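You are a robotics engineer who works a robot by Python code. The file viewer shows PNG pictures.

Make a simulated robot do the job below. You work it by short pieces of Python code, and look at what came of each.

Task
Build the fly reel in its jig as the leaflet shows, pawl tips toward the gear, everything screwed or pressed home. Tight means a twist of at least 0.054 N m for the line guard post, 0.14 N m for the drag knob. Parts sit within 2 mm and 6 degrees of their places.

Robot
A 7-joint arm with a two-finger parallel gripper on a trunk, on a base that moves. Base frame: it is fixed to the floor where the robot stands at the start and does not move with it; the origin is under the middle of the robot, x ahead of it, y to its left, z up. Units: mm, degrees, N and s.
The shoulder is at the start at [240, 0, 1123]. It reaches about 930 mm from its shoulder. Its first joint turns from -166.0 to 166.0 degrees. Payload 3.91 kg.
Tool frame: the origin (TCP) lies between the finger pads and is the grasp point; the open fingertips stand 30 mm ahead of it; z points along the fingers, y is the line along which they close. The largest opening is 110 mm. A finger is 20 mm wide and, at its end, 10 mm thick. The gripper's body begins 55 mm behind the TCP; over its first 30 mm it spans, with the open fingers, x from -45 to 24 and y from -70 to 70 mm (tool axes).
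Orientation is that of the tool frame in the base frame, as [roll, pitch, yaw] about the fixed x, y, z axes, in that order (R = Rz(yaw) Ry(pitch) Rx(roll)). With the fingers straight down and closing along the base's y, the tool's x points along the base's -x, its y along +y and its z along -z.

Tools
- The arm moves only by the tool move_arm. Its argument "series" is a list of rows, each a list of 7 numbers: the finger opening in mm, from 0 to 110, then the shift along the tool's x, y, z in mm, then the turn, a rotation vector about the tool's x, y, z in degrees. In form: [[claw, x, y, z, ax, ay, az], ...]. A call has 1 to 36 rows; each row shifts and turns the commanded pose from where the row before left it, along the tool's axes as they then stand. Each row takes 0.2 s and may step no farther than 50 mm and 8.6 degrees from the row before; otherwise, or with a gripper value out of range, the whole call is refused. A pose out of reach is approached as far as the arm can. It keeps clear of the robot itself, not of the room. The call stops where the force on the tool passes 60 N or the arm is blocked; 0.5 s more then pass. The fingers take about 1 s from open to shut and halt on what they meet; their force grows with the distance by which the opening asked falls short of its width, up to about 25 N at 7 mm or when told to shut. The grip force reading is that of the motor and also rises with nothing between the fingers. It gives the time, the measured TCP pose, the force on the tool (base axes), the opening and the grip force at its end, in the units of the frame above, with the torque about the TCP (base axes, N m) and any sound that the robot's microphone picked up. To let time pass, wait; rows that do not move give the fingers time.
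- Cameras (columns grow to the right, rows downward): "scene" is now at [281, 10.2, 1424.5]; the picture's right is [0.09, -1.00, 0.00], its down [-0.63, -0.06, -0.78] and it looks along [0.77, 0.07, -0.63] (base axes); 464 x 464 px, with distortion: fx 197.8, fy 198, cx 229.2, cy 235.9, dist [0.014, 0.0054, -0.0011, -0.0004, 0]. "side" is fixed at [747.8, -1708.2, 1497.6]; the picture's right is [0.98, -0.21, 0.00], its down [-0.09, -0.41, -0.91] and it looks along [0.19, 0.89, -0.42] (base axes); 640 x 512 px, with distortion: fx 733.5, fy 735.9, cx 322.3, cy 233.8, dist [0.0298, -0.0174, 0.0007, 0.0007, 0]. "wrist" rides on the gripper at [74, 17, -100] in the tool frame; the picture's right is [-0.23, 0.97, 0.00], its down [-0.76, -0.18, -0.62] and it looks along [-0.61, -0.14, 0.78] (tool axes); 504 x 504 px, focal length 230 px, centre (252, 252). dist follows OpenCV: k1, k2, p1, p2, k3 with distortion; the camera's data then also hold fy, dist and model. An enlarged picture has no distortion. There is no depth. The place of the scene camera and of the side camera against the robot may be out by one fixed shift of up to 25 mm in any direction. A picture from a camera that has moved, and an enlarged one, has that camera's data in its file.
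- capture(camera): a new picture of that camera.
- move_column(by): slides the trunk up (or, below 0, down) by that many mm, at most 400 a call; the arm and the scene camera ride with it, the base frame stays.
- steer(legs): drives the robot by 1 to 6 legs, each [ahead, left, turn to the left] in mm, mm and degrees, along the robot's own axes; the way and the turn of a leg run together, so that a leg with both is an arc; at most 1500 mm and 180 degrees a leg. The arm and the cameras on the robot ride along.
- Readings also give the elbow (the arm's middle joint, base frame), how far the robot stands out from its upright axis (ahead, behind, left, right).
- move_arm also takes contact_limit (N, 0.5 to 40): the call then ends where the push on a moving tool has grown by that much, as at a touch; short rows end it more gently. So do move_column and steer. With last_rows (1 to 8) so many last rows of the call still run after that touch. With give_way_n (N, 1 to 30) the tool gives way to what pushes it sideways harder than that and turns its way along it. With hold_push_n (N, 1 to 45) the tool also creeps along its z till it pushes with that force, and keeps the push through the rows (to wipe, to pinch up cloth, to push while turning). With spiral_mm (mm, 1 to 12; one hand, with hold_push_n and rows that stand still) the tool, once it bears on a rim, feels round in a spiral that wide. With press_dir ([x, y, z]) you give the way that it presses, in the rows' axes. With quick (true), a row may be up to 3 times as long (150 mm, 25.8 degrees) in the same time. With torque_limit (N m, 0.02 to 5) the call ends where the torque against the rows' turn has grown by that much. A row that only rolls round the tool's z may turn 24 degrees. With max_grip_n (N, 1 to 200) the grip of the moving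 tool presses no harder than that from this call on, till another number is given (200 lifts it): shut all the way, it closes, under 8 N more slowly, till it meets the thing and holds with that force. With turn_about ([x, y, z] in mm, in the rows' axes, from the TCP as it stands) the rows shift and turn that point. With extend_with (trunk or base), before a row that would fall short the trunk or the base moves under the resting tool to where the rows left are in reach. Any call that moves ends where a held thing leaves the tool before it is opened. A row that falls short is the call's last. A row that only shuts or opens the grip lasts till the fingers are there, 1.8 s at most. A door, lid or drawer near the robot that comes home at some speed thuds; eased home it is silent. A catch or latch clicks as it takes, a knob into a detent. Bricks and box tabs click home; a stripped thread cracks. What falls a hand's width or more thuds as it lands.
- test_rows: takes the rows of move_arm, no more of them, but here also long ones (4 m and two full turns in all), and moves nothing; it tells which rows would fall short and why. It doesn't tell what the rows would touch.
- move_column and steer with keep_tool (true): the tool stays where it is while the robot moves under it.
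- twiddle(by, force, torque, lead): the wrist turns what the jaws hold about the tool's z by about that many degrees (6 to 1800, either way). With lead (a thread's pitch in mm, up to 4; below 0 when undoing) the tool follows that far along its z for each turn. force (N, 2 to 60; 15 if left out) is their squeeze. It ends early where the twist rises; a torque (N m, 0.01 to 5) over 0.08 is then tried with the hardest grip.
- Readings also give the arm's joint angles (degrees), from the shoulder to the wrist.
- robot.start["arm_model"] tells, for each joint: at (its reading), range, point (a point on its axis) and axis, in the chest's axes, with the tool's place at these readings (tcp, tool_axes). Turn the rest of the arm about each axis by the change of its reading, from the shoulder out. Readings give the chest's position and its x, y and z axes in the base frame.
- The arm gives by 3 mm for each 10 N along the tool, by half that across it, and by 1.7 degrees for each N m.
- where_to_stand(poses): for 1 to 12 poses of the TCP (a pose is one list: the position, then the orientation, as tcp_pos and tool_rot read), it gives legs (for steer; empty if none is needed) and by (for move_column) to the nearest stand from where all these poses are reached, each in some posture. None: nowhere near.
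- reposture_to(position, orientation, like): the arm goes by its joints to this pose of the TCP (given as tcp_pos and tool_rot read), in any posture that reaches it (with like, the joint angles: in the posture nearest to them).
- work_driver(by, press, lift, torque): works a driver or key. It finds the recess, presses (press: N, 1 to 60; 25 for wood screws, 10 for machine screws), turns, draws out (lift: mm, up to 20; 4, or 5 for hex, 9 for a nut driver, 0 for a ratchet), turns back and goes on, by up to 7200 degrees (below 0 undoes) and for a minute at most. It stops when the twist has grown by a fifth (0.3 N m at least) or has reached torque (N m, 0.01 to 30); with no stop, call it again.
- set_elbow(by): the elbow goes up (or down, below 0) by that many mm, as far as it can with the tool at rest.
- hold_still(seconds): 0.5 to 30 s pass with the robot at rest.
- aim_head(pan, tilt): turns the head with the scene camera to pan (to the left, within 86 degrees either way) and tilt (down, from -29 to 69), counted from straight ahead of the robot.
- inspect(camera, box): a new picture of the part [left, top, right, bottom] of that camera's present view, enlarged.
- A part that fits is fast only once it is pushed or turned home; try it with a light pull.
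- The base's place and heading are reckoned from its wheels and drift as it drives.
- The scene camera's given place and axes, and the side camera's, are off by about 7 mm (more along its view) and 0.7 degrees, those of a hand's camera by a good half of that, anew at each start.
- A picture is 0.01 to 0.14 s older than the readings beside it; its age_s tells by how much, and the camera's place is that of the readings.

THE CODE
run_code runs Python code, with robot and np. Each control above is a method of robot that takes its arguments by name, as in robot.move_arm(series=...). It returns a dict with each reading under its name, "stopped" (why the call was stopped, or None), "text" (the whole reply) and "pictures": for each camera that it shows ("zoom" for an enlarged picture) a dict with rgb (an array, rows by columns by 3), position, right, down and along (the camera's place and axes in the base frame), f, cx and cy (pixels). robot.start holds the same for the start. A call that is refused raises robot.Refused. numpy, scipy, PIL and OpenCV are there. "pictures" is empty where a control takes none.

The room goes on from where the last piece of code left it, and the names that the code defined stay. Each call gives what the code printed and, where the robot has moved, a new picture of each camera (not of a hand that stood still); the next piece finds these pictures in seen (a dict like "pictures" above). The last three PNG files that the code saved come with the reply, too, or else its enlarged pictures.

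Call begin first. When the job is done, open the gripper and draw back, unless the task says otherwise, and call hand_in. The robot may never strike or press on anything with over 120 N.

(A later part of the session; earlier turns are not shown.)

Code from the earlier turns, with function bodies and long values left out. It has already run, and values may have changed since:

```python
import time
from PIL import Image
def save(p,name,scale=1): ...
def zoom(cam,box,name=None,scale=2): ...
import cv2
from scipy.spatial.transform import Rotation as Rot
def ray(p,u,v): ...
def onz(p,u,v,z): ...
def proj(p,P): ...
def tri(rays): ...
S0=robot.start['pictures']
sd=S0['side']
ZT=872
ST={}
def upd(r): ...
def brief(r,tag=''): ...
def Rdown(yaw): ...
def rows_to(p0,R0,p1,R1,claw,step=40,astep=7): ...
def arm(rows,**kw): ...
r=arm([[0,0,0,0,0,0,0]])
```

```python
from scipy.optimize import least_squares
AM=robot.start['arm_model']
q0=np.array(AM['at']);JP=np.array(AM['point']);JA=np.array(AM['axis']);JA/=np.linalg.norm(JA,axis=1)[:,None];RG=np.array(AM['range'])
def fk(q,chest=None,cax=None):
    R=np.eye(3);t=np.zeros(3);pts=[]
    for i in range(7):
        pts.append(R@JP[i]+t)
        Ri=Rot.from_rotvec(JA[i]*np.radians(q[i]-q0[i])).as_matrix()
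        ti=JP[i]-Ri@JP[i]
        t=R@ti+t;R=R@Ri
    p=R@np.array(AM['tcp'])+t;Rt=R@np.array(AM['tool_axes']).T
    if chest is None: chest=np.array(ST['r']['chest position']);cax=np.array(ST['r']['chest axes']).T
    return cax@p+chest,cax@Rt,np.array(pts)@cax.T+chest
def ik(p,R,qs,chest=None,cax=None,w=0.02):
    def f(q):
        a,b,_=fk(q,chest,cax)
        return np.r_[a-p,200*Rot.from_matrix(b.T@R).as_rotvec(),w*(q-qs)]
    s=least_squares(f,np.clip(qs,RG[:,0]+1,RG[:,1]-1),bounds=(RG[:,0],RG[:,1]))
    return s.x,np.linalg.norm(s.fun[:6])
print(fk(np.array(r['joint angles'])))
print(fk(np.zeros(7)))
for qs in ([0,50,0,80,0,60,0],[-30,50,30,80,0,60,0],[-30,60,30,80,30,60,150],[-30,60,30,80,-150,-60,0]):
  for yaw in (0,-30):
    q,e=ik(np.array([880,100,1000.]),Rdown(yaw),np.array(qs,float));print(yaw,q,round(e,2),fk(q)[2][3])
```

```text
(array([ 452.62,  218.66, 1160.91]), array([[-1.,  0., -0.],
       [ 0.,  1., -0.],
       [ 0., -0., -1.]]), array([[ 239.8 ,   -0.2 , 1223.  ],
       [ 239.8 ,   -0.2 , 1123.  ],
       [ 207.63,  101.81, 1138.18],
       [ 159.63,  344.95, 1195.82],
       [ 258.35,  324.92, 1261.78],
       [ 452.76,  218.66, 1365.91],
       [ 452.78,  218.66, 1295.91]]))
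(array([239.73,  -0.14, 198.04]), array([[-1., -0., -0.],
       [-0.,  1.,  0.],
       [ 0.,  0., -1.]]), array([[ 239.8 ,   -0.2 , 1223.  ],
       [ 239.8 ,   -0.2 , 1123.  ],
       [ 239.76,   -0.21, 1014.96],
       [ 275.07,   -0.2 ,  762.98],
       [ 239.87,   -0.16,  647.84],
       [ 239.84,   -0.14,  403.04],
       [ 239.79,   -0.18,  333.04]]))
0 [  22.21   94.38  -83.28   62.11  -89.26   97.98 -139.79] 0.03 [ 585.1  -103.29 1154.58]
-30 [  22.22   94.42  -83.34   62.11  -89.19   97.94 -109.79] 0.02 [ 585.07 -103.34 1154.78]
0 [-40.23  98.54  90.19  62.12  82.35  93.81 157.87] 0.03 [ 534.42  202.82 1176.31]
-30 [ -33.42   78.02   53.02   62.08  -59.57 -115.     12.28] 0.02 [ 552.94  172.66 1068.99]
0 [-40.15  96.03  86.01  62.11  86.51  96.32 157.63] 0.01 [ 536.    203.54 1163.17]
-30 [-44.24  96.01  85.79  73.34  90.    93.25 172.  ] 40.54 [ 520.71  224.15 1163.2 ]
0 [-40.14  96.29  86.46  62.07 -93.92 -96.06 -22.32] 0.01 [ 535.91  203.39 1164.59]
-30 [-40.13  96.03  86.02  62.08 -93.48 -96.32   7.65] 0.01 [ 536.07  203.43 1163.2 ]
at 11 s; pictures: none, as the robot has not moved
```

```python
w=S0['wrist']
for uv in [(271,194),(476,123),(453,236),(385,211)]: print(onz(w,*uv,878))
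r=upd(robot.move_column(by=35));brief(r)
def go(p=None,R=None,claw=None,step=40,astep=7,**kw):
    p=ST['p'] if p is None else np.array(p,float); R=ST['R'] if R is None else R
    if claw is not None: ST['claw']=claw
    rows=rows_to(ST['p'],ST['R'],p,R,ST['claw'],step,astep)
    while rows:
        r=arm(rows[:36],**kw);rows=rows[36:]
        if r['stopped']: break
    return r
ST['claw']=110
r=go([600,260,1170],Rdown(0));brief(r);print(r['joint angles'],r['elbow'],r['chest position'])
def camtool(p):
    Rc=np.array([p['right'],p['down'],p['along']]).T
    return ST['R'].T@(p['position']-ST['p']),ST['R'].T@Rc
p=robot.capture(camera='wrist')['pictures']['wrist'];print(camtool(p))
r=go([680,280,1100],Rdown(0));brief(r);print(r['joint angles'],r['elbow'],r['chest position'])
p=robot.capture(camera='wrist')['pictures']['wrist'];print(camtool(p))
```

```text
[554.44 228.38 878.  ]
[513.71 542.33 878.  ]
[727.56 570.54 878.  ]
[636.38 429.66 878.  ]
 t 12.0 p [453.3, 220.0, 1195.2] rot [180.0, 0.0, -180.0] F [0.1, -0.6, 0.3] T [0.01, 0.0, -0.01] w 0.1 g 17.2 stop None []
 t 13.3 p [600.1, 258.6, 1169.4] rot [-179.8, -0.4, -179.9] F [0.1, 0.3, 0.4] T [-0.01, -0.03, -0.02] w 109.8 g 0.1 stop None ["joints allow a turn about the tool's z of: [10.0, -40.0]"]
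[-91.3, 106.6, 69.5, 104.7, 67.8, 105.0, 160.5] [265.3, 344.1, 1271.3] [140.0, 0.7, 1156.4]
(array([  74.98,   15.47, -101.83]), array([[-0.23, -0.76, -0.6 ],
       [ 0.97, -0.18, -0.14],
       [-0.  , -0.62,  0.78]]))
 t 14.4 p [679.6, 276.7, 1101.0] rot [179.9, 0.0, -179.9] F [0.0, 0.1, -0.6] T [-0.02, -0.03, 0.01] w 109.8 g 0.0 stop None ["joints allow a turn about the tool's z of: [10.0, -140.0]"]
[-81.1, 101.9, 79.2, 94.8, 77.2, 99.6, 164.0] [327.1, 339.4, 1241.8] [139.9, 0.7, 1156.4]
(array([ 75.97,  18.11, -99.17]), array([[-0.23, -0.76, -0.61],
       [ 0.97, -0.18, -0.14],
       [ 0.  , -0.62,  0.78]]))
at 14 s; pictures: scene, wrist, side
```

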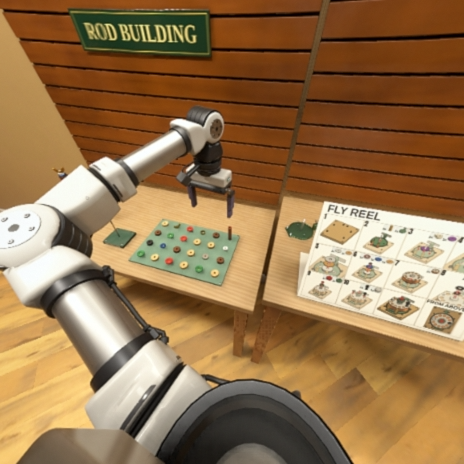

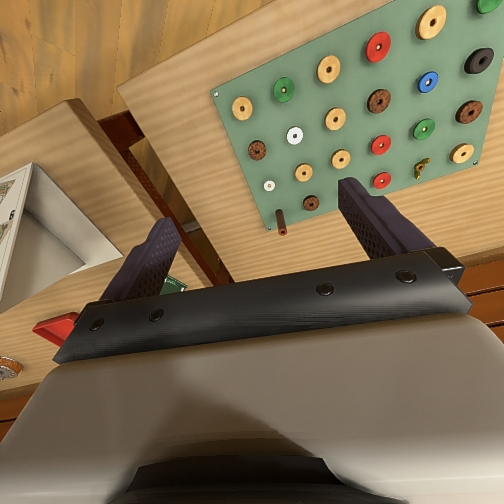

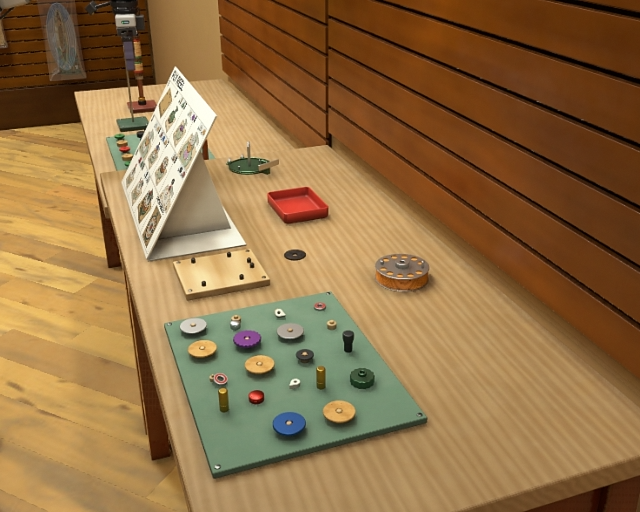

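```python
np.set_printoptions(precision=3,suppress=True,linewidth=170)
def camR(p): return np.array([p['right'],p['down'],p['along']]).T
for d in [(0,0,0),(2,0,0),(2,0,0),(2,0,0),(0,2,0),(0,2,0),(0,0,-2),(0,0,-2),(-6,-4,4),(0,0,0),(0.3,0,0),(0.3,0,0),(0.3,0,0)]:
    r=arm([[110,*d,0,0,0]])
    p=robot.capture(camera='wrist')['pictures']['wrist']
    print(d,r['time_s'],r['tcp_pos'],r['tool_rot'],p['position'],Rot.from_matrix(camR(p)).as_euler('xyz',degrees=True),r['joint angles'],r['chest position'])
```

```text
(0, 0, 0) 14.7 [679.6, 276.8, 1100.9] [179.6, 0.3, -179.9] [ 603.7  294.2 1201. ] [141.171  -0.325  76.942] [-81.2, 101.9, 79.1, 95.0, 77.4, 99.3, 163.9] [140.1, 0.7, 1156.3]
(2, 0, 0) 15.1 [676.2, 278.9, 1100.2] [179.7, 0.4, -180.0] [ 602.6  294.5 1200.2] [141.156  -0.307  76.96 ] [-81.4, 101.9, 79.0, 95.2, 77.4, 99.3, 164.0] [139.9, 0.7, 1156.4]
(2, 0, 0) 15.7 [675.6, 279.1, 1102.1] [179.7, 0.4, -180.0] [ 600.   295.  1201.6] [141.147  -0.389  76.99 ] [-81.8, 101.9, 78.9, 95.4, 77.3, 99.4, 164.0] [139.9, 0.7, 1156.4]
(2, 0, 0) 16.3 [673.4, 280.0, 1102.3] [179.7, 0.4, -180.0] [ 597.9  296.3 1201.1] [141.044  -0.36   76.878] [-82.1, 101.9, 78.8, 95.8, 77.3, 99.4, 164.1] [139.9, 0.7, 1156.4]
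(0, 2, 0) 17.0 [673.0, 281.3, 1102.2] [179.7, 0.4, -180.0] [ 597.1  298.3 1201.3] [141.236  -0.448  76.991] [-82.2, 101.9, 78.8, 95.5, 77.3, 99.5, 164.4] [139.9, 0.7, 1156.4]
(0, 2, 0) 17.5 [673.5, 284.3, 1101.4] [179.7, 0.4, -180.0] [ 598.4  300.5 1200.5] [141.206  -0.321  76.94 ] [-82.1, 101.9, 78.9, 95.1, 77.4, 99.5, 164.7] [139.9, 0.7, 1156.4]
(0, 0, -2) 18.1 [674.0, 284.3, 1103.1] [179.7, 0.4, -180.0] [ 598.8  299.7 1203.1] [141.213  -0.388  76.944] [-82.1, 102.0, 78.8, 95.0, 77.3, 99.6, 164.7] [139.9, 0.7, 1156.4]
(0, 0, -2) 18.5 [674.7, 284.5, 1105.4] [179.7, 0.4, -180.0] [ 598.4  300.  1205.1] [141.047  -0.411  76.998] [-82.0, 102.1, 78.6, 94.9, 77.2, 99.7, 164.8] [139.9, 0.7, 1156.4]
(-6, -4, 4) 19.2 [680.7, 280.1, 1102.4] [179.7, 0.3, -180.0] [ 605.3  296.1 1202.2] [141.179  -0.345  76.844] [-81.0, 102.0, 79.1, 94.3, 77.4, 99.5, 164.4] [139.9, 0.7, 1156.4]
(0, 0, 0) 19.5 [681.0, 280.1, 1102.2] [179.7, 0.3, -179.9] [ 605.6  296.1 1202. ] [141.166  -0.361  76.849] [-80.9, 102.0, 79.1, 94.3, 77.5, 99.5, 164.4] [140.0, 0.7, 1156.4]
(0.3, 0, 0) 19.8 [680.9, 280.2, 1102.2] [179.7, 0.3, -179.9] [ 605.5  296.1 1202. ] [141.162  -0.36   76.853] [-81.0, 102.0, 79.1, 94.3, 77.5, 99.5, 164.4] [139.9, 0.7, 1156.4]
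(0.3, 0, 0) 20.3 [679.9, 279.0, 1100.5] [179.7, 0.3, -179.9] [ 604.   294.9 1201. ] [141.076  -0.362  76.859] [-81.1, 101.9, 79.1, 94.6, 77.5, 99.4, 164.3] [139.9, 0.7, 1156.4]
(0.3, 0, 0) 20.6 [680.0, 279.0, 1100.4] [179.7, 0.3, -179.9] [ 604.  295. 1201.] [141.08   -0.355  76.873] [-81.1, 101.9, 79.1, 94.6, 77.5, 99.4, 164.3] [139.9, 0.7, 1156.4]
at 21 s; pictures: scene, wrist, side
```

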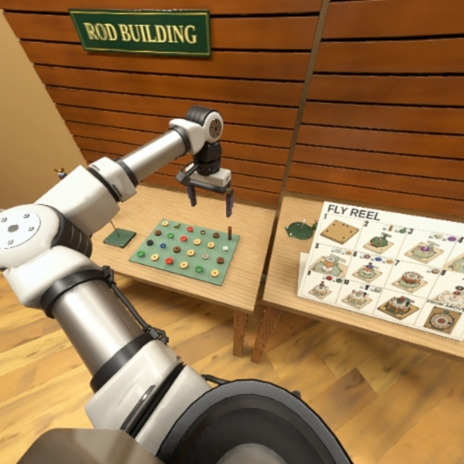

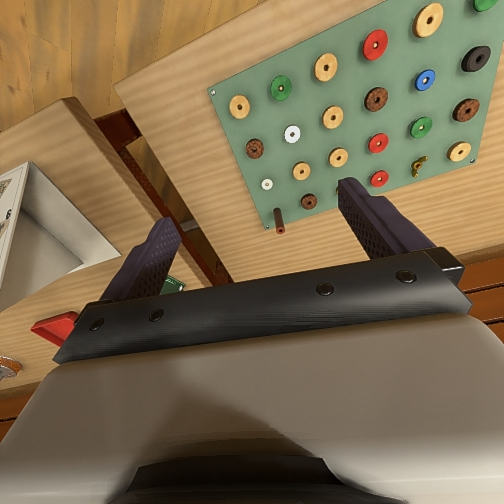

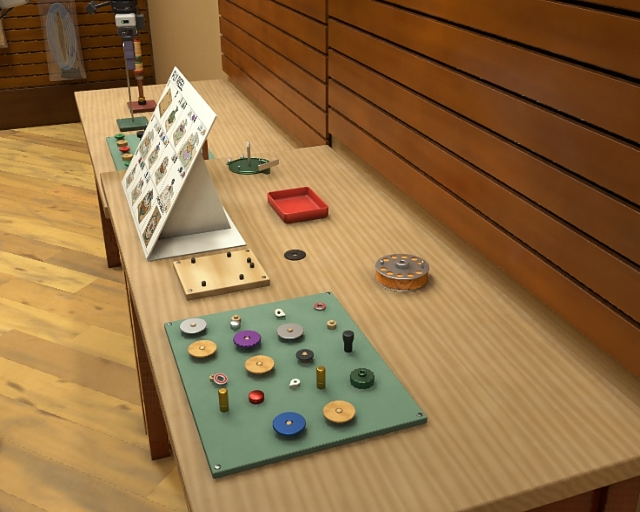

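```python
print('rods',onz(sd,131,124,880),onz(sd,141,106,880))
def shot(box=None):
    p=(robot.capture(camera='wrist')['pictures']['wrist'] if box is None else robot.inspect(camera='wrist',box=[float(b) for b in box])['pictures']['zoom'])
    p=dict(p); p['tp']=ST['p'].copy();p['tR']=ST['R'].copy();p['q']=np.array(ST['r']['joint angles']);p['chest']=np.array(ST['r']['chest position']);p['w']=ST['r']['gripper_width']
    return p
def settle(n=2):
    return arm([[ST['claw'],0,0,0,0,0,0]]*n)
CAL=[]
tgt=np.array([640,340,885.])
dtool=np.array([-np.sin(np.radians(17)),-0.05,np.cos(np.radians(17))]);Ct=np.array([74,17,-100.])
plan=[(0,0,0,300),(0,0,0,230),(0,0,15,260),(0,15,0,260),(0,-15,0,260),(0,0,-15,280),(35,0,0,230),(35,12,12,280),(70,0,0,240),(70,-15,0,280),(70,0,-15,260),(70,15,0,260),(105,0,15,270),(105,0,0,230),(130,0,0,300),(130,-12,-12,250),(130,12,0,240)]
poses=[]
qs=np.array(ST['r']['joint angles'])
for yaw,a,b,D in plan:
    R=Rdown(yaw)@Rot.from_euler('xy',[a,b],degrees=True).as_matrix()
    p=tgt-D*(R@dtool)-R@Ct
    q,e=ik(p,R,qs);qs=q
    print(yaw,a,b,D,p.round(0),q.round(0),round(e,1),fk(q)[2][3].round(0));poses.append((p,R))
```

```text
rods [646.519 466.779 880.   ] [674.383 666.849 880.   ]
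0 0 0 300 [ 626.  338. 1072.] [-91.  99.  80.  98.  80.  98. 172.] 0.0 [ 270.  356. 1218.]
0 0 0 230 [ 647.  334. 1005.] [-88.  94.  86.  97.  85.  94. 171.] 0.0 [ 287.  358. 1185.]
0 0 15 260 [ 677.  336. 1029.] [-74.  90.  80.  81.  90. 115. 172.] 4.8 [ 372.  337. 1164.]
0 15 0 260 [ 638.  375. 1030.] [-85.  78.  65.  86.  90. 113. 172.] 25.9 [ 304.  351. 1094.]
0 -15 0 260 [ 638.  298. 1028.] [-84.  82.  74. 110. 107. 113. 161.] 0.0 [ 311.  353. 1116.]
0 0 -15 280 [ 589.  337. 1045.] [-99.  74.  64. 113.  99. 105. 172.] 0.0 [ 219.  351. 1069.]
35 0 0 230 [ 649.  339. 1005.] [-84.  76.  69.  96. 102. 112. 138.] 0.0 [ 310.  348. 1084.]
35 12 12 280 [ 643.  381. 1048.] [-82.  83.  67.  76.  85. 115. 146.] 0.0 [ 323.  351. 1125.]
70 0 0 240 [ 646.  342. 1015.] [-85.  79.  70.  96.  99. 110. 102.] 0.0 [ 305.  352. 1100.]
70 -15 0 280 [ 681.  317. 1046.] [-73.  93.  80.  84.  91. 115.  99.] 0.0 [ 377.  335. 1180.]
70 0 -15 260 [ 630.  301. 1028.] [-90.  87.  77. 114. 103. 104.  90.] 0.0 [ 277.  360. 1143.]
70 15 0 260 [ 607.  350. 1030.] [-98.  77.  69. 106.  93.  99. 105.] 0.0 [ 223.  356. 1090.]
105 0 15 270 [ 634.  376. 1039.] [-88.  83.  70.  85.  84. 107.  76.] 0.0 [ 284.  358. 1122.]
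105 0 0 230 [ 644.  348. 1005.] [-87.  84.  76.  96.  95. 104.  68.] 0.0 [ 292.  357. 1125.]
130 0 0 300 [ 650.  331. 1072.] [-84.  89.  71.  95.  90. 109.  40.] 0.0 [ 309.  356. 1161.]
130 -12 -12 250 [ 683.  341. 1017.] [-72.  90.  82.  77.  91. 115.  44.] 0.0 [ 384.  332. 1164.]
130 12 0 240 [ 621.  329. 1013.] [-94.  81.  75. 112. 103. 100.  37.] 0.0 [ 246.  359. 1110.]
at 21 s; pictures: none, as the robot has not moved
```

```python
sc=seen['scene'];wr=seen['wrist']
print(tri([ray(sc,118,236),ray(sd,131,124)]))
print(tri([ray(sc,222,284),ray(wr,208,88)]))
print(tri([ray(sc,222,284),ray(wr,208,88),ray(S0['wrist'],271,194)]))
robot.aim_head(pan=45,tilt=40)
zoom('scene',[100,100,330,330],'a.png',2)
zoom('side',[70,0,230,180],'b.png',1.6)
```

```text
(array([634.376, 786.364, 791.972]), [3.7622763616141817, 3.762276361614071])
(array([611.69 , 233.147, 801.341]), [2.4206040181947284, 2.420604018194794])
(array([608.081, 231.057, 790.143]), [9.099215262082993, 5.6714114506769535, 12.651976454303457])
at 22 s; pictures: scene, wrist, side, a.png, b.png
```

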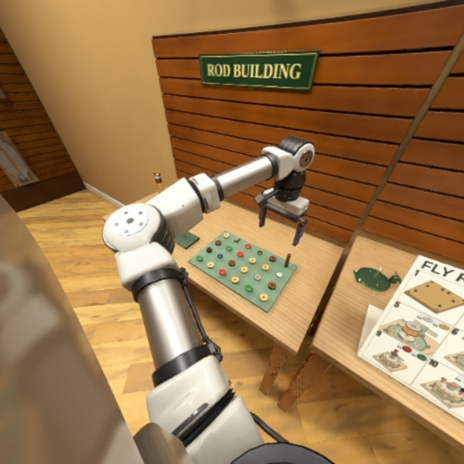

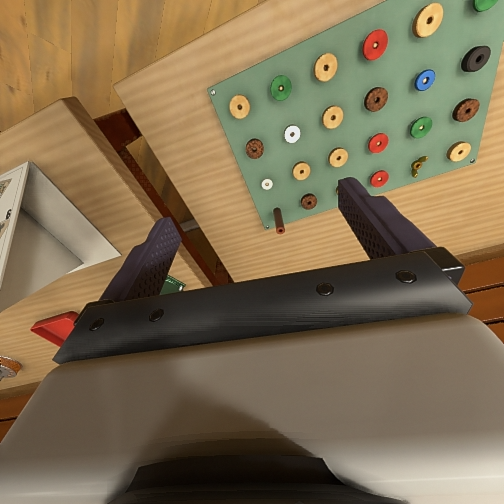

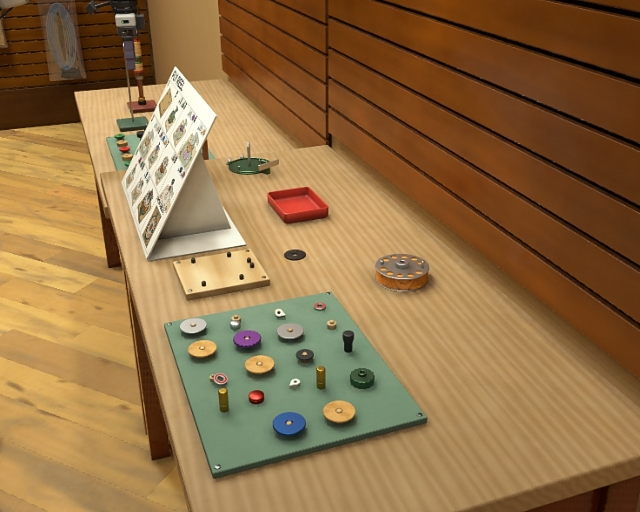

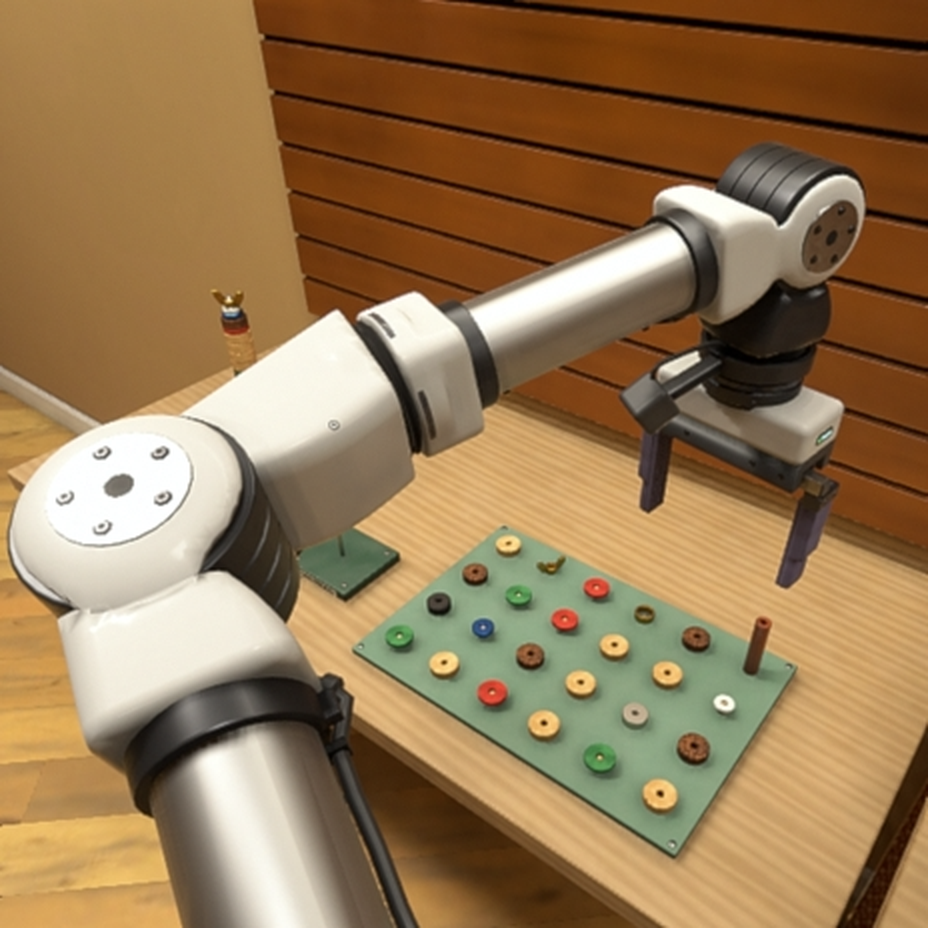

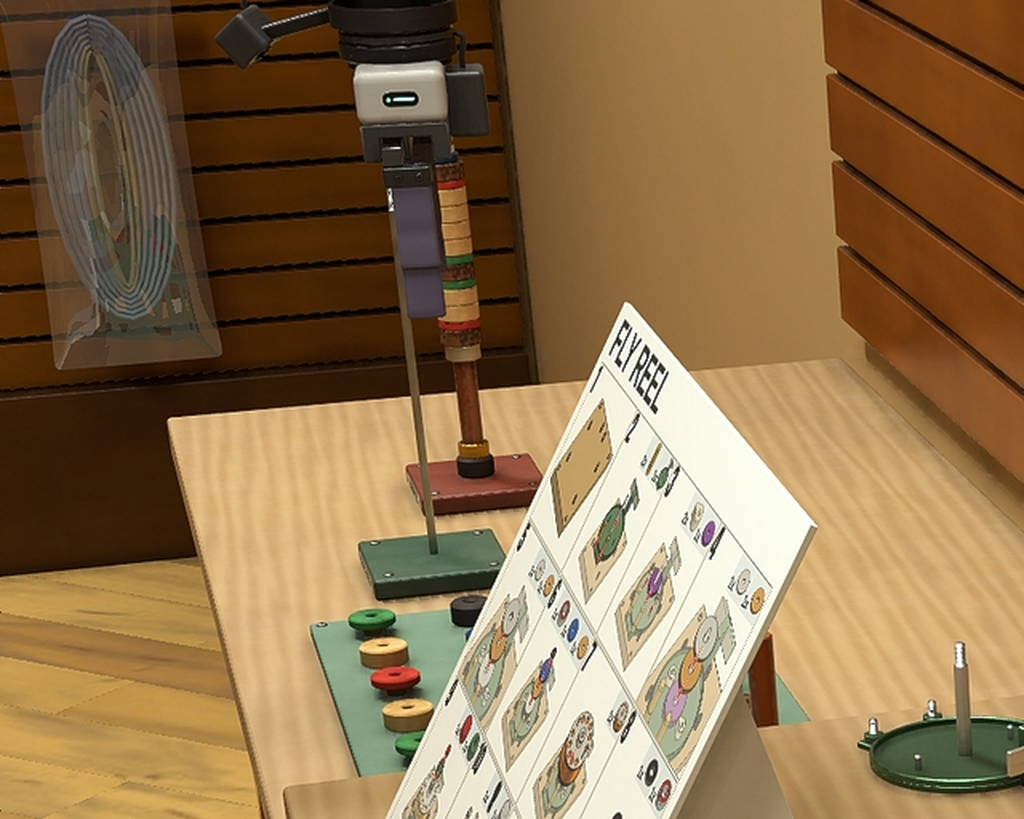

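```python
tgt=np.array([700,350,805.])
plan=[(15,0,0,370),(15,0,0,270),(15,0,12,300),(20,12,0,300),(15,-14,0,300),(20,0,-14,320),(45,0,0,260),(45,10,10,320),(75,0,0,270),(75,-14,0,320),(75,0,-14,300),(75,14,0,300),(105,0,14,310),(105,0,0,260),(135,0,0,340),(135,-10,-10,290),(135,12,0,270),(75,0,0,350)]
for yaw,a,b,D in plan:
    R=Rdown(yaw)@Rot.from_euler('xy',[a,b],degrees=True).as_matrix()
    p=tgt-D*(R@dtool)-R@Ct
    r=go(p,R,step=25,astep=6)
    if r['stopped']: brief(r);break
    r=settle(3)
    CAL.append(shot([112,0,392,280]))
    print(yaw,a,b,D,(ST['p']-p).round(1),np.degrees(Rot.from_matrix(R.T@ST['R']).as_rotvec()).round(1),r['joint angles'],r['elbow'][2])
def montage(ims,cols,name,scale=1):
    h,w=ims[0].shape[:2];rows=(len(ims)+cols-1)//cols
    M=np.zeros((rows*h,cols*w,3),np.uint8)
    for i,im in enumerate(ims): M[i//cols*h:i//cols*h+h,i%cols*w:i%cols*w+w]=im
    im=Image.fromarray(M);im.resize((int(im.width*scale),int(im.height*scale)),Image.LANCZOS).save(name)
montage([c['rgb'] for c in CAL],6,'a.png',0.5)
```

```text
15 0 0 370 [-0.8  1.4  1.6] [0.2 0.  0.2] [-84.7, 99.0, 83.1, 90.2, 80.8, 96.7, 158.6] 1218.2
15 0 0 270 [0.3 0.1 0.8] [0.1 0.  0.3] [-80.4, 92.1, 90.6, 86.5, 87.8, 89.6, 159.2] 1169.7
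15 0 12 300 [ 0.  -1.4  0.7] [-0.3 -0.3 -0.3] [-68.0, 95.0, 92.0, 66.7, 82.2, 101.6, 165.9] 1187.1
20 12 0 300 [-1.3  0.1 -0.8] [0.4 0.  0.2] [-85.4, 89.8, 85.3, 80.5, 79.1, 91.4, 164.4] 1161.5
15 -14 0 300 [ 1.4  0.5 -0.4] [-0.1  0.4  0. ] [-75.5, 98.8, 94.2, 94.9, 93.0, 93.3, 146.0] 1209.4
20 0 -14 320 [-1.6 -0.  -1.1] [-0.1 -0.3 -0.2] [-97.2, 93.8, 86.3, 111.1, 93.4, 80.4, 145.1] 1184.1
45 0 0 260 [ 2.  -0.2  1.7] [-0.1 -0.1  0.3] [-79.1, 92.3, 92.1, 85.1, 87.6, 88.2, 129.2] 1171.0
45 10 10 320 [-0.9  0.6 -1.8] [ 0.3  0.4 -0.3] [-80.2, 92.2, 85.5, 71.3, 74.8, 96.9, 141.1] 1173.2
75 0 0 270 [-1.7 -0.5  1.3] [-0.  -0.4 -0.1] [-79.6, 94.4, 93.0, 85.9, 85.7, 87.3, 98.9] 1183.8
75 -14 0 320 [ 1.4  0.1 -0.5] [0.2 0.2 0. ] [-63.2, 99.0, 95.9, 68.8, 81.7, 101.5, 100.4] 1209.9
75 0 -14 300 [-0.3  2.  -0.9] [-0.3  0.1  0.2] [-81.1, 100.6, 94.9, 103.5, 94.6, 84.9, 82.1] 1221.8
75 14 0 300 [ 2.1 -2.2 -0.2] [-0.3 -0.5  0.1] [-94.5, 92.6, 88.1, 100.7, 85.4, 77.7, 98.9] 1174.6
105 0 14 310 [-0.6  1.4  0.2] [0.1 0.3 0.1] [-81.7, 94.0, 88.9, 74.3, 72.3, 90.1, 82.1] 1184.4
105 0 0 260 [ 1.5  0.  -1.9] [-0.2  0.1  0.2] [-78.6, 95.7, 96.3, 84.1, 83.4, 84.6, 70.4] 1186.5
135 0 0 340 [-1.9 -0.2  1.2] [ 0.2 -0.1 -0.1] [-77.0, 102.7, 92.5, 83.4, 77.4, 88.9, 38.8] 1236.3
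135 -10 -10 290 [-2.4 -1.3  2.3] [-0.1  0.1  0. ] [-61.1, 98.1, 101.0, 60.1, 77.8, 98.8, 46.4] 1200.6
135 12 0 270 [ 1.2  1.1 -1.5] [ 0.2  0.2 -0.2] [-85.9, 99.5, 97.6, 101.7, 93.0, 74.7, 28.0] 1214.3
75 0 0 350 [0.8 0.9 0.1] [-0.4 -0.   0.1] [-80.4, 102.4, 89.9, 88.6, 77.6, 90.7, 96.9] 1236.2
at 59 s; pictures: scene, wrist, side, a.png
```

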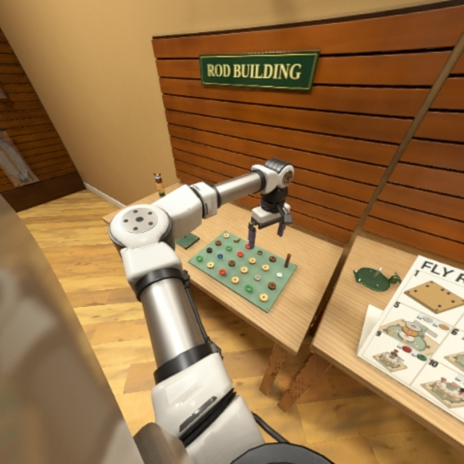

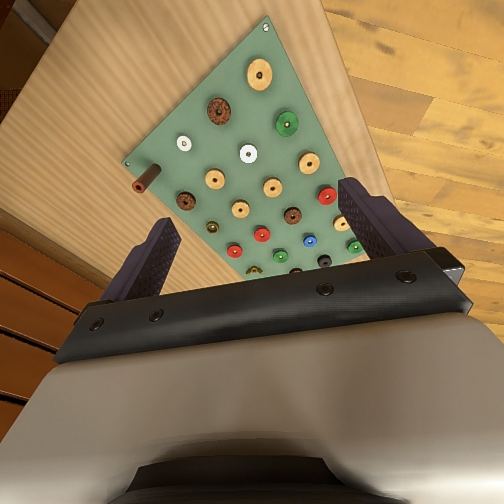

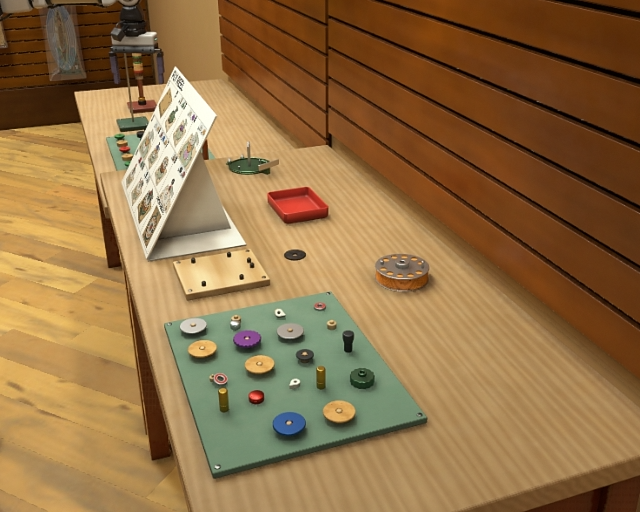

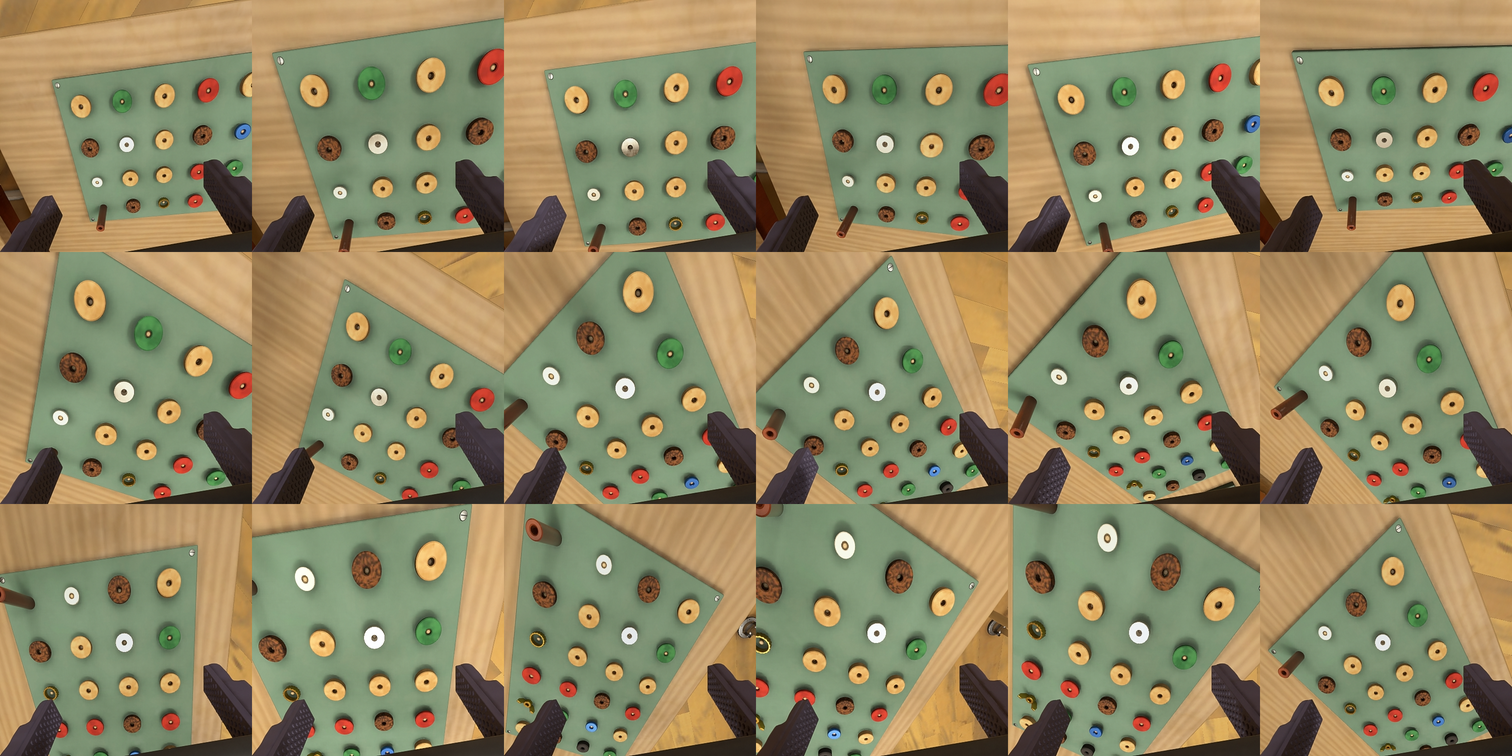

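```python
from scipy import ndimage as ndi
def Kof(p): return np.array([[p['f'],0,p['cx']],[0,p.get('fy',p['f']),p['cy']],[0,0,1.]])
def rectify(p,c,z,half,res,pose=None,yaw=0):
    # top view: image up = heading yaw, right = to the right of it
    C,Rc=(p['position'],camR(p)) if pose is None else pose
    n=int(2*half/res);a=np.radians(yaw)
    ex=np.array([np.sin(a),-np.cos(a),0])*res;ey=np.array([-np.cos(a),-np.sin(a),0])*res
    o=np.array([c[0],c[1],z])-(n-1)/2*(ex+ey)
    H=Kof(p)@Rc.T@np.c_[ex,ey,o-C]
    im=cv2.warpPerspective(p['rgb'],H,(n,n),flags=cv2.INTER_CUBIC|cv2.WARP_INVERSE_MAP)
    return im,H,np.c_[ex,ey,o]
obs=[];dbg=[]
for i,c in enumerate(CAL):
    im,H,Wm=rectify(c,(720,380),808,160,0.4)
    f=cv2.GaussianBlur(im.astype(np.float32),(0,0),1.0)
    ch=(f[...,0]-f[...,1])/(f[...,0]+f[...,1]+1)
    m=ndi.binary_fill_holes((ch>0.0)&(f.sum(2)>60))
    m=ndi.binary_opening(m,iterations=2)
    lab,n=ndi.label(m);d=im.copy()
    for k in range(1,n+1):
        mk=lab==k;A=mk.sum()*0.16
        if not 350<A<1100: continue
        cnt=max(cv2.findContours(mk.astype(np.uint8),cv2.RETR_EXTERNAL,cv2.CHAIN_APPROX_NONE)[0],key=len)
        e=cv2.fitEllipse(cnt)
        if abs(np.pi*e[1][0]*e[1][1]/4/mk.sum()-1)>0.05 or cv2.contourArea(cv2.convexHull(cnt))/cv2.contourArea(cnt)>1.04: continue
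        ring=ndi.binary_dilation(mk,iterations=8)&~ndi.binary_dilation(mk,iterations=4)
        if (f[ring].sum(1)<60).any() or (f[ring][:,2]>f[ring][:,1]).mean()>0.01: continue
        y,x=ndi.center_of_mass(mk);u=H@[x,y,1];u=u[:2]/u[2]
        obs.append((i,u,Wm@[x,y,1]));cv2.ellipse(d,e,(0,0,255),1)
    dbg.append(d)
cents=[];ids=[]
for i,u,P in obs:
    for j,cc in enumerate(cents):
        if np.linalg.norm(cc-P)<20: ids.append(j);break
    else: cents.append(P);ids.append(len(cents)-1)
cnt=np.bincount(ids);print(cnt)
keep=[j for j in range(len(cents)) if cnt[j]>=4]
OB=[(i,keep.index(j),u) for (i,u,P),j in zip(obs,ids) if j in keep]
P0=np.array([cents[j] for j in keep])
# nominal mount
mt=np.array([c['tR'].T@(c['position']-c['tp']) for c in CAL]);mR=Rot.from_matrix([c['tR'].T@camR(c) for c in CAL])
print(mt.mean(0),mt.std(0),mR.mean().as_matrix(),np.degrees((mR*mR.mean().inv()).as_rotvec()).std(0))
montage(dbg[:2]+dbg[8:10],2,'a.png',0.7)
```

```text
[13 14 11 17 16 17 15  7 17 14  8  3 11  1  1  1  2  3  3  3  1  1  1  1  1  1]
[  74.11    17.687 -100.396] [1.025 1.241 1.122] [[-0.227 -0.762 -0.607]
 [ 0.974 -0.178 -0.141]
 [-0.    -0.623  0.782]] [0.074 0.073 0.075]
at 59 s; pictures: a.png
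```

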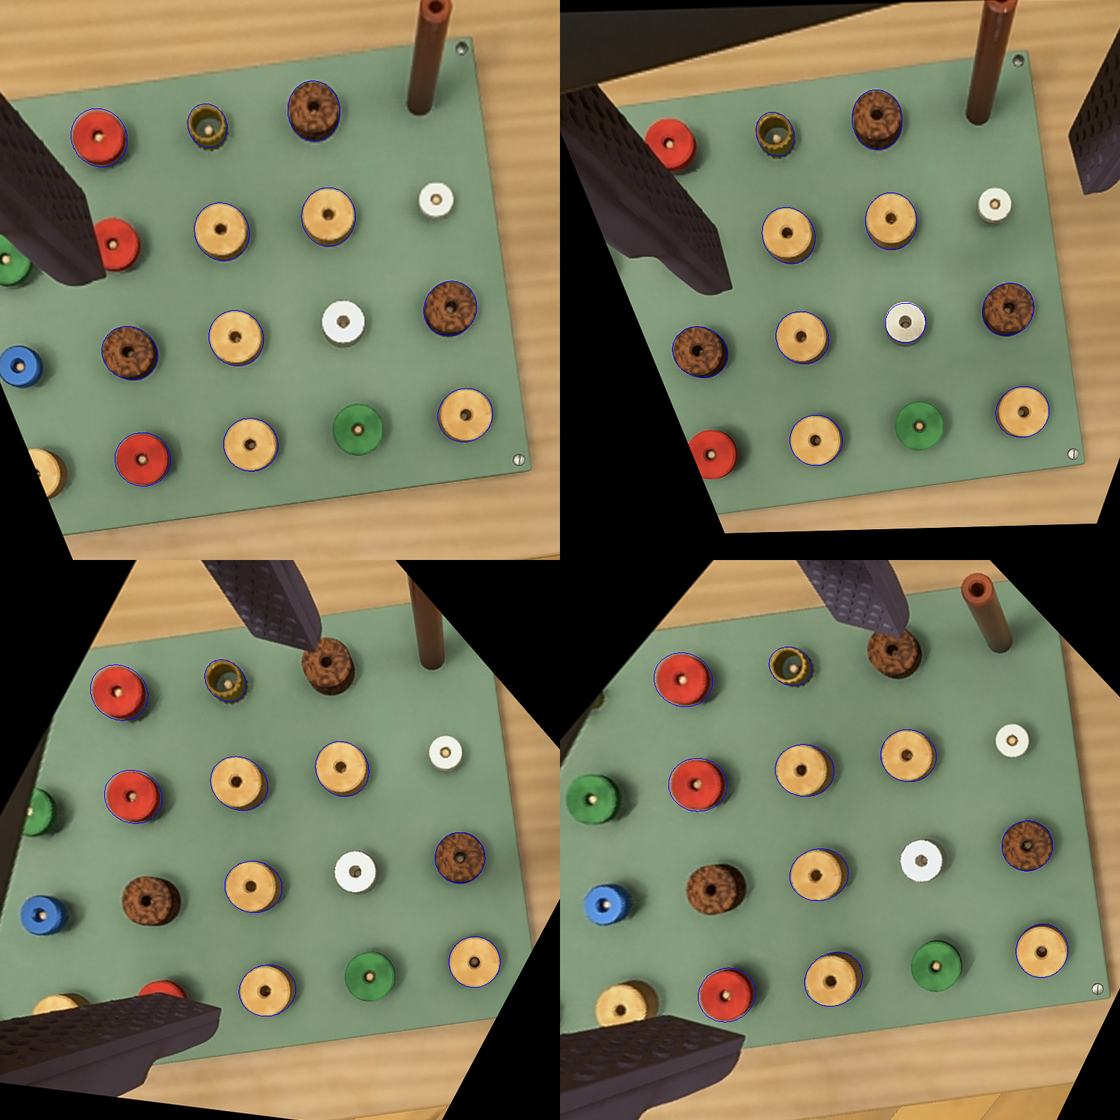

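```python
RN=mR.mean().as_matrix(); TN=np.array([74.1,17.2,-100.3])
def rv(R): return Rot.from_matrix(R).as_rotvec()
def ex(v): return Rot.from_rotvec(v).as_matrix()
N=len(CAL);M=len(P0)
def ba(fitf=False,fitc=False):
    def res(x,split=False):
        tm=x[:3];Rm=RN@ex(x[3:6]/100);tn=x[6:9];fs=1+x[9]/1000*fitf;dc=x[10:12]*fitc
        X=x[12:12+6*N].reshape(N,6);P=x[12+6*N:].reshape(M,3)
        pr=[];Cs=[];Rs=[]
        for i,c in enumerate(CAL):
            R=c['tR']@ex(X[i,3:]/100);t=X[i,:3]
            pr+=[(t-c['tp'])/1.0,X[i,3:]/100/np.radians(0.04),(t+R@tn-c['position'])/0.5,rv((R@RN).T@camR(c))/np.radians(0.07)]
            Cs.append(t+R@tm);Rs.append(R@Rm)
        e=[]
        for i,j,u in OB:
            v=Rs[i].T@(P[j]-Cs[i]);c=CAL[i]
            e.append((np.array([c['cx'],c['cy']])+dc+c['f']*fs*v[:2]/v[2]-u)/0.3)
        pr.append(x[9:12]*1e-3)
        if split: return np.array(pr[:-1]).reshape(N,4,3),np.array(e)
        return np.r_[np.concatenate(pr),np.concatenate(e)]
    x0=np.r_[TN,0,0,0,TN,0,0,0,np.concatenate([np.r_[c['tp'],0,0,0] for c in CAL]),P0.ravel()]
    s=least_squares(res,x0,loss='soft_l1',f_scale=2,max_nfev=25)
    pr,e=res(s.x,True);cov=np.linalg.pinv(s.jac.T@s.jac)
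    print('mount',s.x[:3],'rot deg',np.degrees(s.x[3:6]/100),'nom',s.x[6:9],'f,c',s.x[9:12],'sd',np.sqrt(np.diag(cov))[:12])
    print('rms px',np.sqrt((e**2).mean())*0.3,'priors',np.sqrt((pr**2).mean((0,2))))
    return s
t0=time.time();s=ba();print(time.time()-t0);print(s.x[12+6*N:].reshape(M,3))
s2=ba(True,True)
print(CAL[0]['f'],CAL[0]['cx'],CAL[0]['cy'])
```

```text
mount [  69.475   16.945 -101.769] rot deg [-0.448  0.631 -0.759] nom [ 74.117  17.593 -99.75 ] f,c [-0.  0.  0.] sd [   1.116    0.684    3.977    0.123    0.279    0.391    0.418    0.451    0.433 1000.    1000.    1000.   ]
rms px 0.14075463736093188 priors [3.419 1.389 6.08  1.087]
16.169723510742188
[[823.645 362.937 805.631]
 [814.529 423.493 804.996]
 [805.029 484.052 807.747]
 [763.472 353.541 805.293]
 [754.03  414.122 805.077]
 [712.327 283.56  805.547]
 [693.463 404.734 804.996]
 [683.851 465.178 805.015]
 [651.809 274.102 805.705]
 [632.88  395.305 804.941]
 [623.314 455.795 807.37 ]
 [744.477 474.414 807.899]]
mount [  69.668   16.974 -102.355] rot deg [-0.383  0.665 -0.73 ] nom [ 74.209  17.586 -99.687] f,c [3.227 0.152 0.37 ] sd [1.142 0.684 3.844 0.254 0.325 0.402 0.419 0.451 0.435 4.217 0.463 1.144]
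rms px 0.1470911706330238 priors [3.389 2.937 6.004 1.495]
413.1 252.0 453.6
at 59 s; pictures: none, as the robot has not moved
```

```python
print(s.status,s.nfev,s.cost)
x=s.x;X=x[12:12+6*N].reshape(N,6)
for i,c in enumerate(CAL):
    print(plan[i],sum(1 for o in OB if o[0]==i),X[i,:3]-c['tp'],np.degrees(X[i,3:]/100),X[i,:3]+c['tR']@x[6:9]-c['position'],fk(c['q'],c['chest'],np.array(ST['r']['chest axes']).T)[0]-c['tp'])
```

```text
0 25 618.8139659628989
(15, 0, 0, 370) 11 [ 0.142 -3.542 -5.318] [0.048 0.018 0.071] [ 0.501 -1.929 -7.03 ] [ 0.427  0.106 -0.481]
(15, 0, 0, 270) 9 [-2.35  -3.061  2.932] [ 0.028  0.023 -0.003] [-1.55  -0.984  3.051] [-0.325  0.835 -1.448]
(15, 0, 12, 300) 11 [-6.155 -3.842 -0.575] [0.01  0.054 0.031] [-5.484 -4.052 -0.35 ] [ 0.391  1.11  -1.397]
(20, 12, 0, 300) 9 [-0.136 -5.794  1.593] [ 0.305 -0.014  0.066] [-0.048 -5.68   1.739] [-0.209  1.637 -1.419]
(15, -14, 0, 300) 11 [-3.609  2.014  0.324] [-0.026  0.042 -0.044] [-3.699  2.902 -0.031] [-0.264  0.794 -0.975]
(20, 0, -14, 320) 11 [ 5.011 -0.719  2.726] [-0.025 -0.03  -0.003] [ 4.664  0.319 -0.092] [0.301 0.359 0.781]
(45, 0, 0, 260) 9 [-2.249 -2.262  3.477] [ 0.012  0.041 -0.054] [-2.307 -0.837  1.928] [ 0.374 -0.002 -1.151]
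(45, 10, 10, 320) 10 [-0.84  -7.208 -0.008] [ 0.025  0.028 -0.011] [ 0.038 -5.903 -0.092] [-0.62   0.49  -0.459]
(75, 0, 0, 270) 9 [-1.429  0.987  2.709] [0.009 0.042 0.014] [-0.767 -0.986  0.639] [ 0.625  1.601 -1.284]
(75, -14, 0, 320) 10 [-7.752  2.771 -2.063] [-0.061  0.031  0.027] [-7.363  2.484 -0.938] [ 0.38   0.107 -1.412]
(75, 0, -14, 300) 4 [0.157 5.78  2.121] [-0.019 -0.074 -0.039] [-0.768  7.58   2.033] [ 0.542  0.251 -0.705]
(75, 14, 0, 300) 11 [2.833 0.03  2.538] [ 0.102 -0.021 -0.01 ] [ 5.411 -0.503  0.933] [-0.888  0.552 -1.35 ]
(105, 0, 14, 310) 10 [-2.294 -3.707 -0.493] [-0.044  0.049  0.028] [-0.529 -2.679 -1.057] [-0.393  0.535 -0.676]
(105, 0, 0, 260) 8 [-5.106  0.714  5.361] [-0.001 -0.015 -0.012] [-2.99   0.419  3.401] [-1.372 -0.251  0.026]
(135, 0, 0, 340) 10 [-6.816  2.935 -3.351] [ 0.021 -0.051 -0.026] [-5.056  1.987 -4.092] [-0.474  0.924 -0.542]
(135, -10, -10, 290) 0 [-0.326  0.296 -0.854] [-0.025 -0.014  0.016] [ 0.038 -0.124  0.284] [ 0.201  1.83  -1.403]
(135, 12, 0, 270) 7 [-3.159  5.499  4.223] [ 0.008 -0.083  0.014] [-2.27   4.245  3.76 ] [ 1.837  0.899 -0.549]
(75, 0, 0, 350) 10 [-1.451  1.746 -3.581] [ 0.001  0.004 -0.035] [ 0.129  0.79  -3.711] [ 1.684 -0.132 -0.101]
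at 59 s; pictures: none, as the robot has not moved
```

```python
tRs=np.array([c['tR'] for c in CAL]);tps=np.array([c['tp'] for c in CAL]);cps=np.array([c['position'] for c in CAL]);cRs=np.array([camR(c) for c in CAL])
oi=np.array([o[0] for o in OB]);oj=np.array([o[1] for o in OB]);ou=np.array([o[2] for o in OB])
fks=np.array([fk(c['q'],c['chest'],np.array(ST['r']['chest axes']).T)[0] for c in CAL])
def ba(fitf=False,fitc=False):
    c=CAL[0]
    def res(x,split=False):
        tm=x[:3];Rm=RN@ex(x[3:6]/100);tn=x[6:9];fs=1+x[9]/1000*fitf;dc=x[10:12]*fitc
        X=x[12:12+6*N].reshape(N,6);P=x[12+6*N:].reshape(M,3)
        R=tRs@ex(X[:,3:]/100);t=X[:,:3]
        pr=np.stack([(t-tps)/1.0,X[:,3:]/100/np.radians(0.04),(t+R@tn-cps)/0.5,rv((R@RN).transpose(0,2,1)@cRs)/np.radians(0.07)],1)
        Cs=t+R@tm;Rs=R@Rm
        v=np.einsum('nji,nj->ni',Rs[oi],P[oj]-Cs[oi])
        e=(np.array([c['cx'],c['cy']])+dc+c['f']*fs*v[:,:2]/v[:,2:]-ou)/0.15
        if split: return pr,e
        return np.r_[pr.ravel(),x[9:12]*1e-3,e.ravel()]
    x0=np.r_[TN,0,0,0,TN,0,0,0,np.c_[tps,np.zeros((N,3))].ravel(),P0.ravel()]
    s=least_squares(res,x0,method='lm')
    pr,e=res(s.x,True);cov=np.linalg.pinv(s.jac.T@s.jac)
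    print('mount',s.x[:3],'rot deg',np.degrees(s.x[3:6]/100),'nom',s.x[6:9],'f,c',s.x[9:12],'sd',np.sqrt(np.diag(cov))[:12])
    print('rms px',np.sqrt((e**2).mean())*0.15,'priors',np.sqrt((pr**2).mean((0,2))))
    return s
t0=time.time();s=ba();print(time.time()-t0);print(s.x[12+6*N:].reshape(M,3))
s2=ba(True,True)
x=s.x;X=x[12:12+6*N].reshape(N,6)
for i,c in enumerate(CAL):
    print(plan[i],X[i,:3]-c['tp'],np.degrees(X[i,3:]/100),X[i,:3]+c['tR']@x[6:9]-c['position'],X[i,:3]-fks[i])
```

```text
mount [  74.352   17.176 -105.714] rot deg [-0.37   0.112 -0.018] nom [  74.111   17.687 -100.396] f,c [0. 0. 0.] sd [   0.48     0.377    1.291    0.067    0.145    0.198    0.264    0.264    0.264 1000.    1000.    1000.   ]
rms px 0.07887097039240061 priors [0.784 0.888 1.327 0.778]
0.32855749130249023
[[841.866 363.563 778.518]
 [832.803 430.568 777.916]
 [823.41  497.618 780.89 ]
 [775.096 354.185 778.547]
 [765.763 421.193 778.292]
 [717.409 277.868 778.983]
 [698.729 411.813 778.433]
 [689.245 478.784 778.24 ]
 [650.482 268.494 779.455]
 [631.734 402.368 778.74 ]
 [622.308 469.273 781.214]
 [756.356 488.113 781.121]]
mount [  74.579   17.268 -105.847] rot deg [-0.37   0.015  0.038] nom [  74.111   17.687 -100.396] f,c [ 3.072 -0.515  0.22 ] sd [0.53  0.383 1.293 0.138 0.166 0.204 0.264 0.264 0.264 2.166 0.232 0.588]
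rms px 0.07507611363876218 priors [0.782 0.878 1.328 0.777]
(15, 0, 0, 370) [-0.348 -1.216 -0.053] [-0.038  0.019  0.055] [-0.008  0.492 -1.12 ] [-0.776 -1.322  0.428]
(15, 0, 0, 270) [-0.469 -0.793 -0.142] [-0.012 -0.015 -0.041] [0.314 1.379 0.623] [-0.144 -1.628  1.307]
(15, 0, 12, 300) [-0.394 -0.216 -1.02 ] [-0.01   0.005  0.047] [ 0.387 -0.303 -0.163] [-0.785 -1.326  0.377]
(20, 12, 0, 300) [-0.576 -0.006  0.033] [-0.016 -0.004 -0.015] [-0.56   0.327  0.789] [-0.367 -1.643  1.452]
(15, -14, 0, 300) [-0.771 -0.838 -0.346] [ 0.021  0.023 -0.026] [-0.833 -0.01  -0.051] [-0.507 -1.632  0.628]
(20, 0, -14, 320) [ 0.193 -0.723  2.113] [-0.034  0.007 -0.038] [-0.331  0.349 -0.077] [-0.108 -1.082  1.333]
(45, 0, 0, 260) [-0.195 -1.214 -0.291] [ 0.015  0.038 -0.07 ] [-0.315  0.281 -1.194] [-0.569 -1.212  0.86 ]
(45, 10, 10, 320) [-0.648 -0.809  0.271] [-0.004 -0.036 -0.027] [0.165 0.726 0.794] [-0.028 -1.299  0.73 ]
(75, 0, 0, 270) [ 0.52   0.818 -0.141] [0.041 0.066 0.037] [ 1.092 -1.128 -1.565] [-0.105 -0.783  1.143]
(75, -14, 0, 320) [-0.279  0.005 -1.057] [-0.038  0.027  0.072] [ 0.172 -0.29   0.718] [-0.659 -0.102  0.354]
(75, 0, -14, 300) [ 0.517 -0.411  0.528] [-0.02  -0.057 -0.068] [-0.535  1.269  1.069] [-0.024 -0.662  1.233]
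(75, 14, 0, 300) [-0.575  0.264  0.635] [ 0.084 -0.004 -0.03 ] [ 1.768 -0.204 -0.364] [ 0.313 -0.287  1.986]
(105, 0, 14, 310) [-1.043 -0.294 -0.267] [-0.002 -0.01   0.063] [ 0.587  0.87  -0.206] [-0.65  -0.829  0.41 ]
(105, 0, 0, 260) [-1.941 -0.146  1.461] [0.003 0.005 0.01 ] [ 0.084 -0.457  0.147] [-0.569  0.105  1.434]
(135, 0, 0, 340) [-1.625  0.065 -0.391] [ 0.006 -0.009 -0.008] [ 0.063 -0.948 -0.487] [-1.151 -0.859  0.151]
(135, -10, -10, 290) [-0.385  0.383 -1.411] [-0.028 -0.016  0.02 ] [ 0.069 -0.098  0.371] [-0.586 -1.447 -0.008]
(135, 12, 0, 270) [-1.515  1.232  0.216] [-0.013 -0.053  0.05 ] [-0.793 -0.177  0.365] [-3.353  0.334  0.765]
(75, 0, 0, 350) [-0.376  0.049 -0.134] [ 0.045  0.014 -0.031] [ 1.119 -0.879  0.383] [-2.06   0.181 -0.033]
at 59 s; pictures: none, as the robot has not moved
```

```python
TM=s.x[:3].copy();RM=RN@ex(s.x[3:6]/100);TN=np.array([74.1,17.5,-100.3])
def ptool(p,P):
    v=RM.T@(np.array(P,float)-TM);return np.array([p['cx'],p['cy']])+p['f']*v[:2]/v[2]
def rtool(p,u,v):
    d=RM@np.array([(u-p['cx'])/p['f'],(v-p['cy'])/p['f'],1]);return TM.copy(),d/np.linalg.norm(d)
FING=[]
ims=[]
for wv in (100,70,40,20,0):
    ST['claw']=wv;settle(1);settle(3)
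    w_=ST['r']['gripper_width'];pair=[]
    for sg in (-1,1):
        u=ptool(dict(cx=252,cy=252,f=229.5),[5,sg*(w_/2+3),24])
        p=shot([u[0]-42,u[1]-42,u[0]+42,u[1]+42]);pair.append(p)
        im=np.clip(255*(p['rgb']/255.)**0.6,0,255).astype(np.uint8).copy()
        for P in ([10,sg*w_/2,30],[-10,sg*w_/2,30],[10,sg*(w_/2+10),30],[10,sg*w_/2,20],[10,sg*w_/2,10]):
            a=ptool(p,P);cv2.circle(im,(int(round(a[0])),int(round(a[1]))),2,(255,0,0),-1)
        ims.append(im)
    FING.append(pair);print(w_)
montage(ims[0:6],2,'a.png');montage(ims[6:10],2,'b.png')
```

```text
99.6
69.7
39.7
19.6
0.3
at 67 s; pictures: scene, wrist, side, a.png, b.png
```

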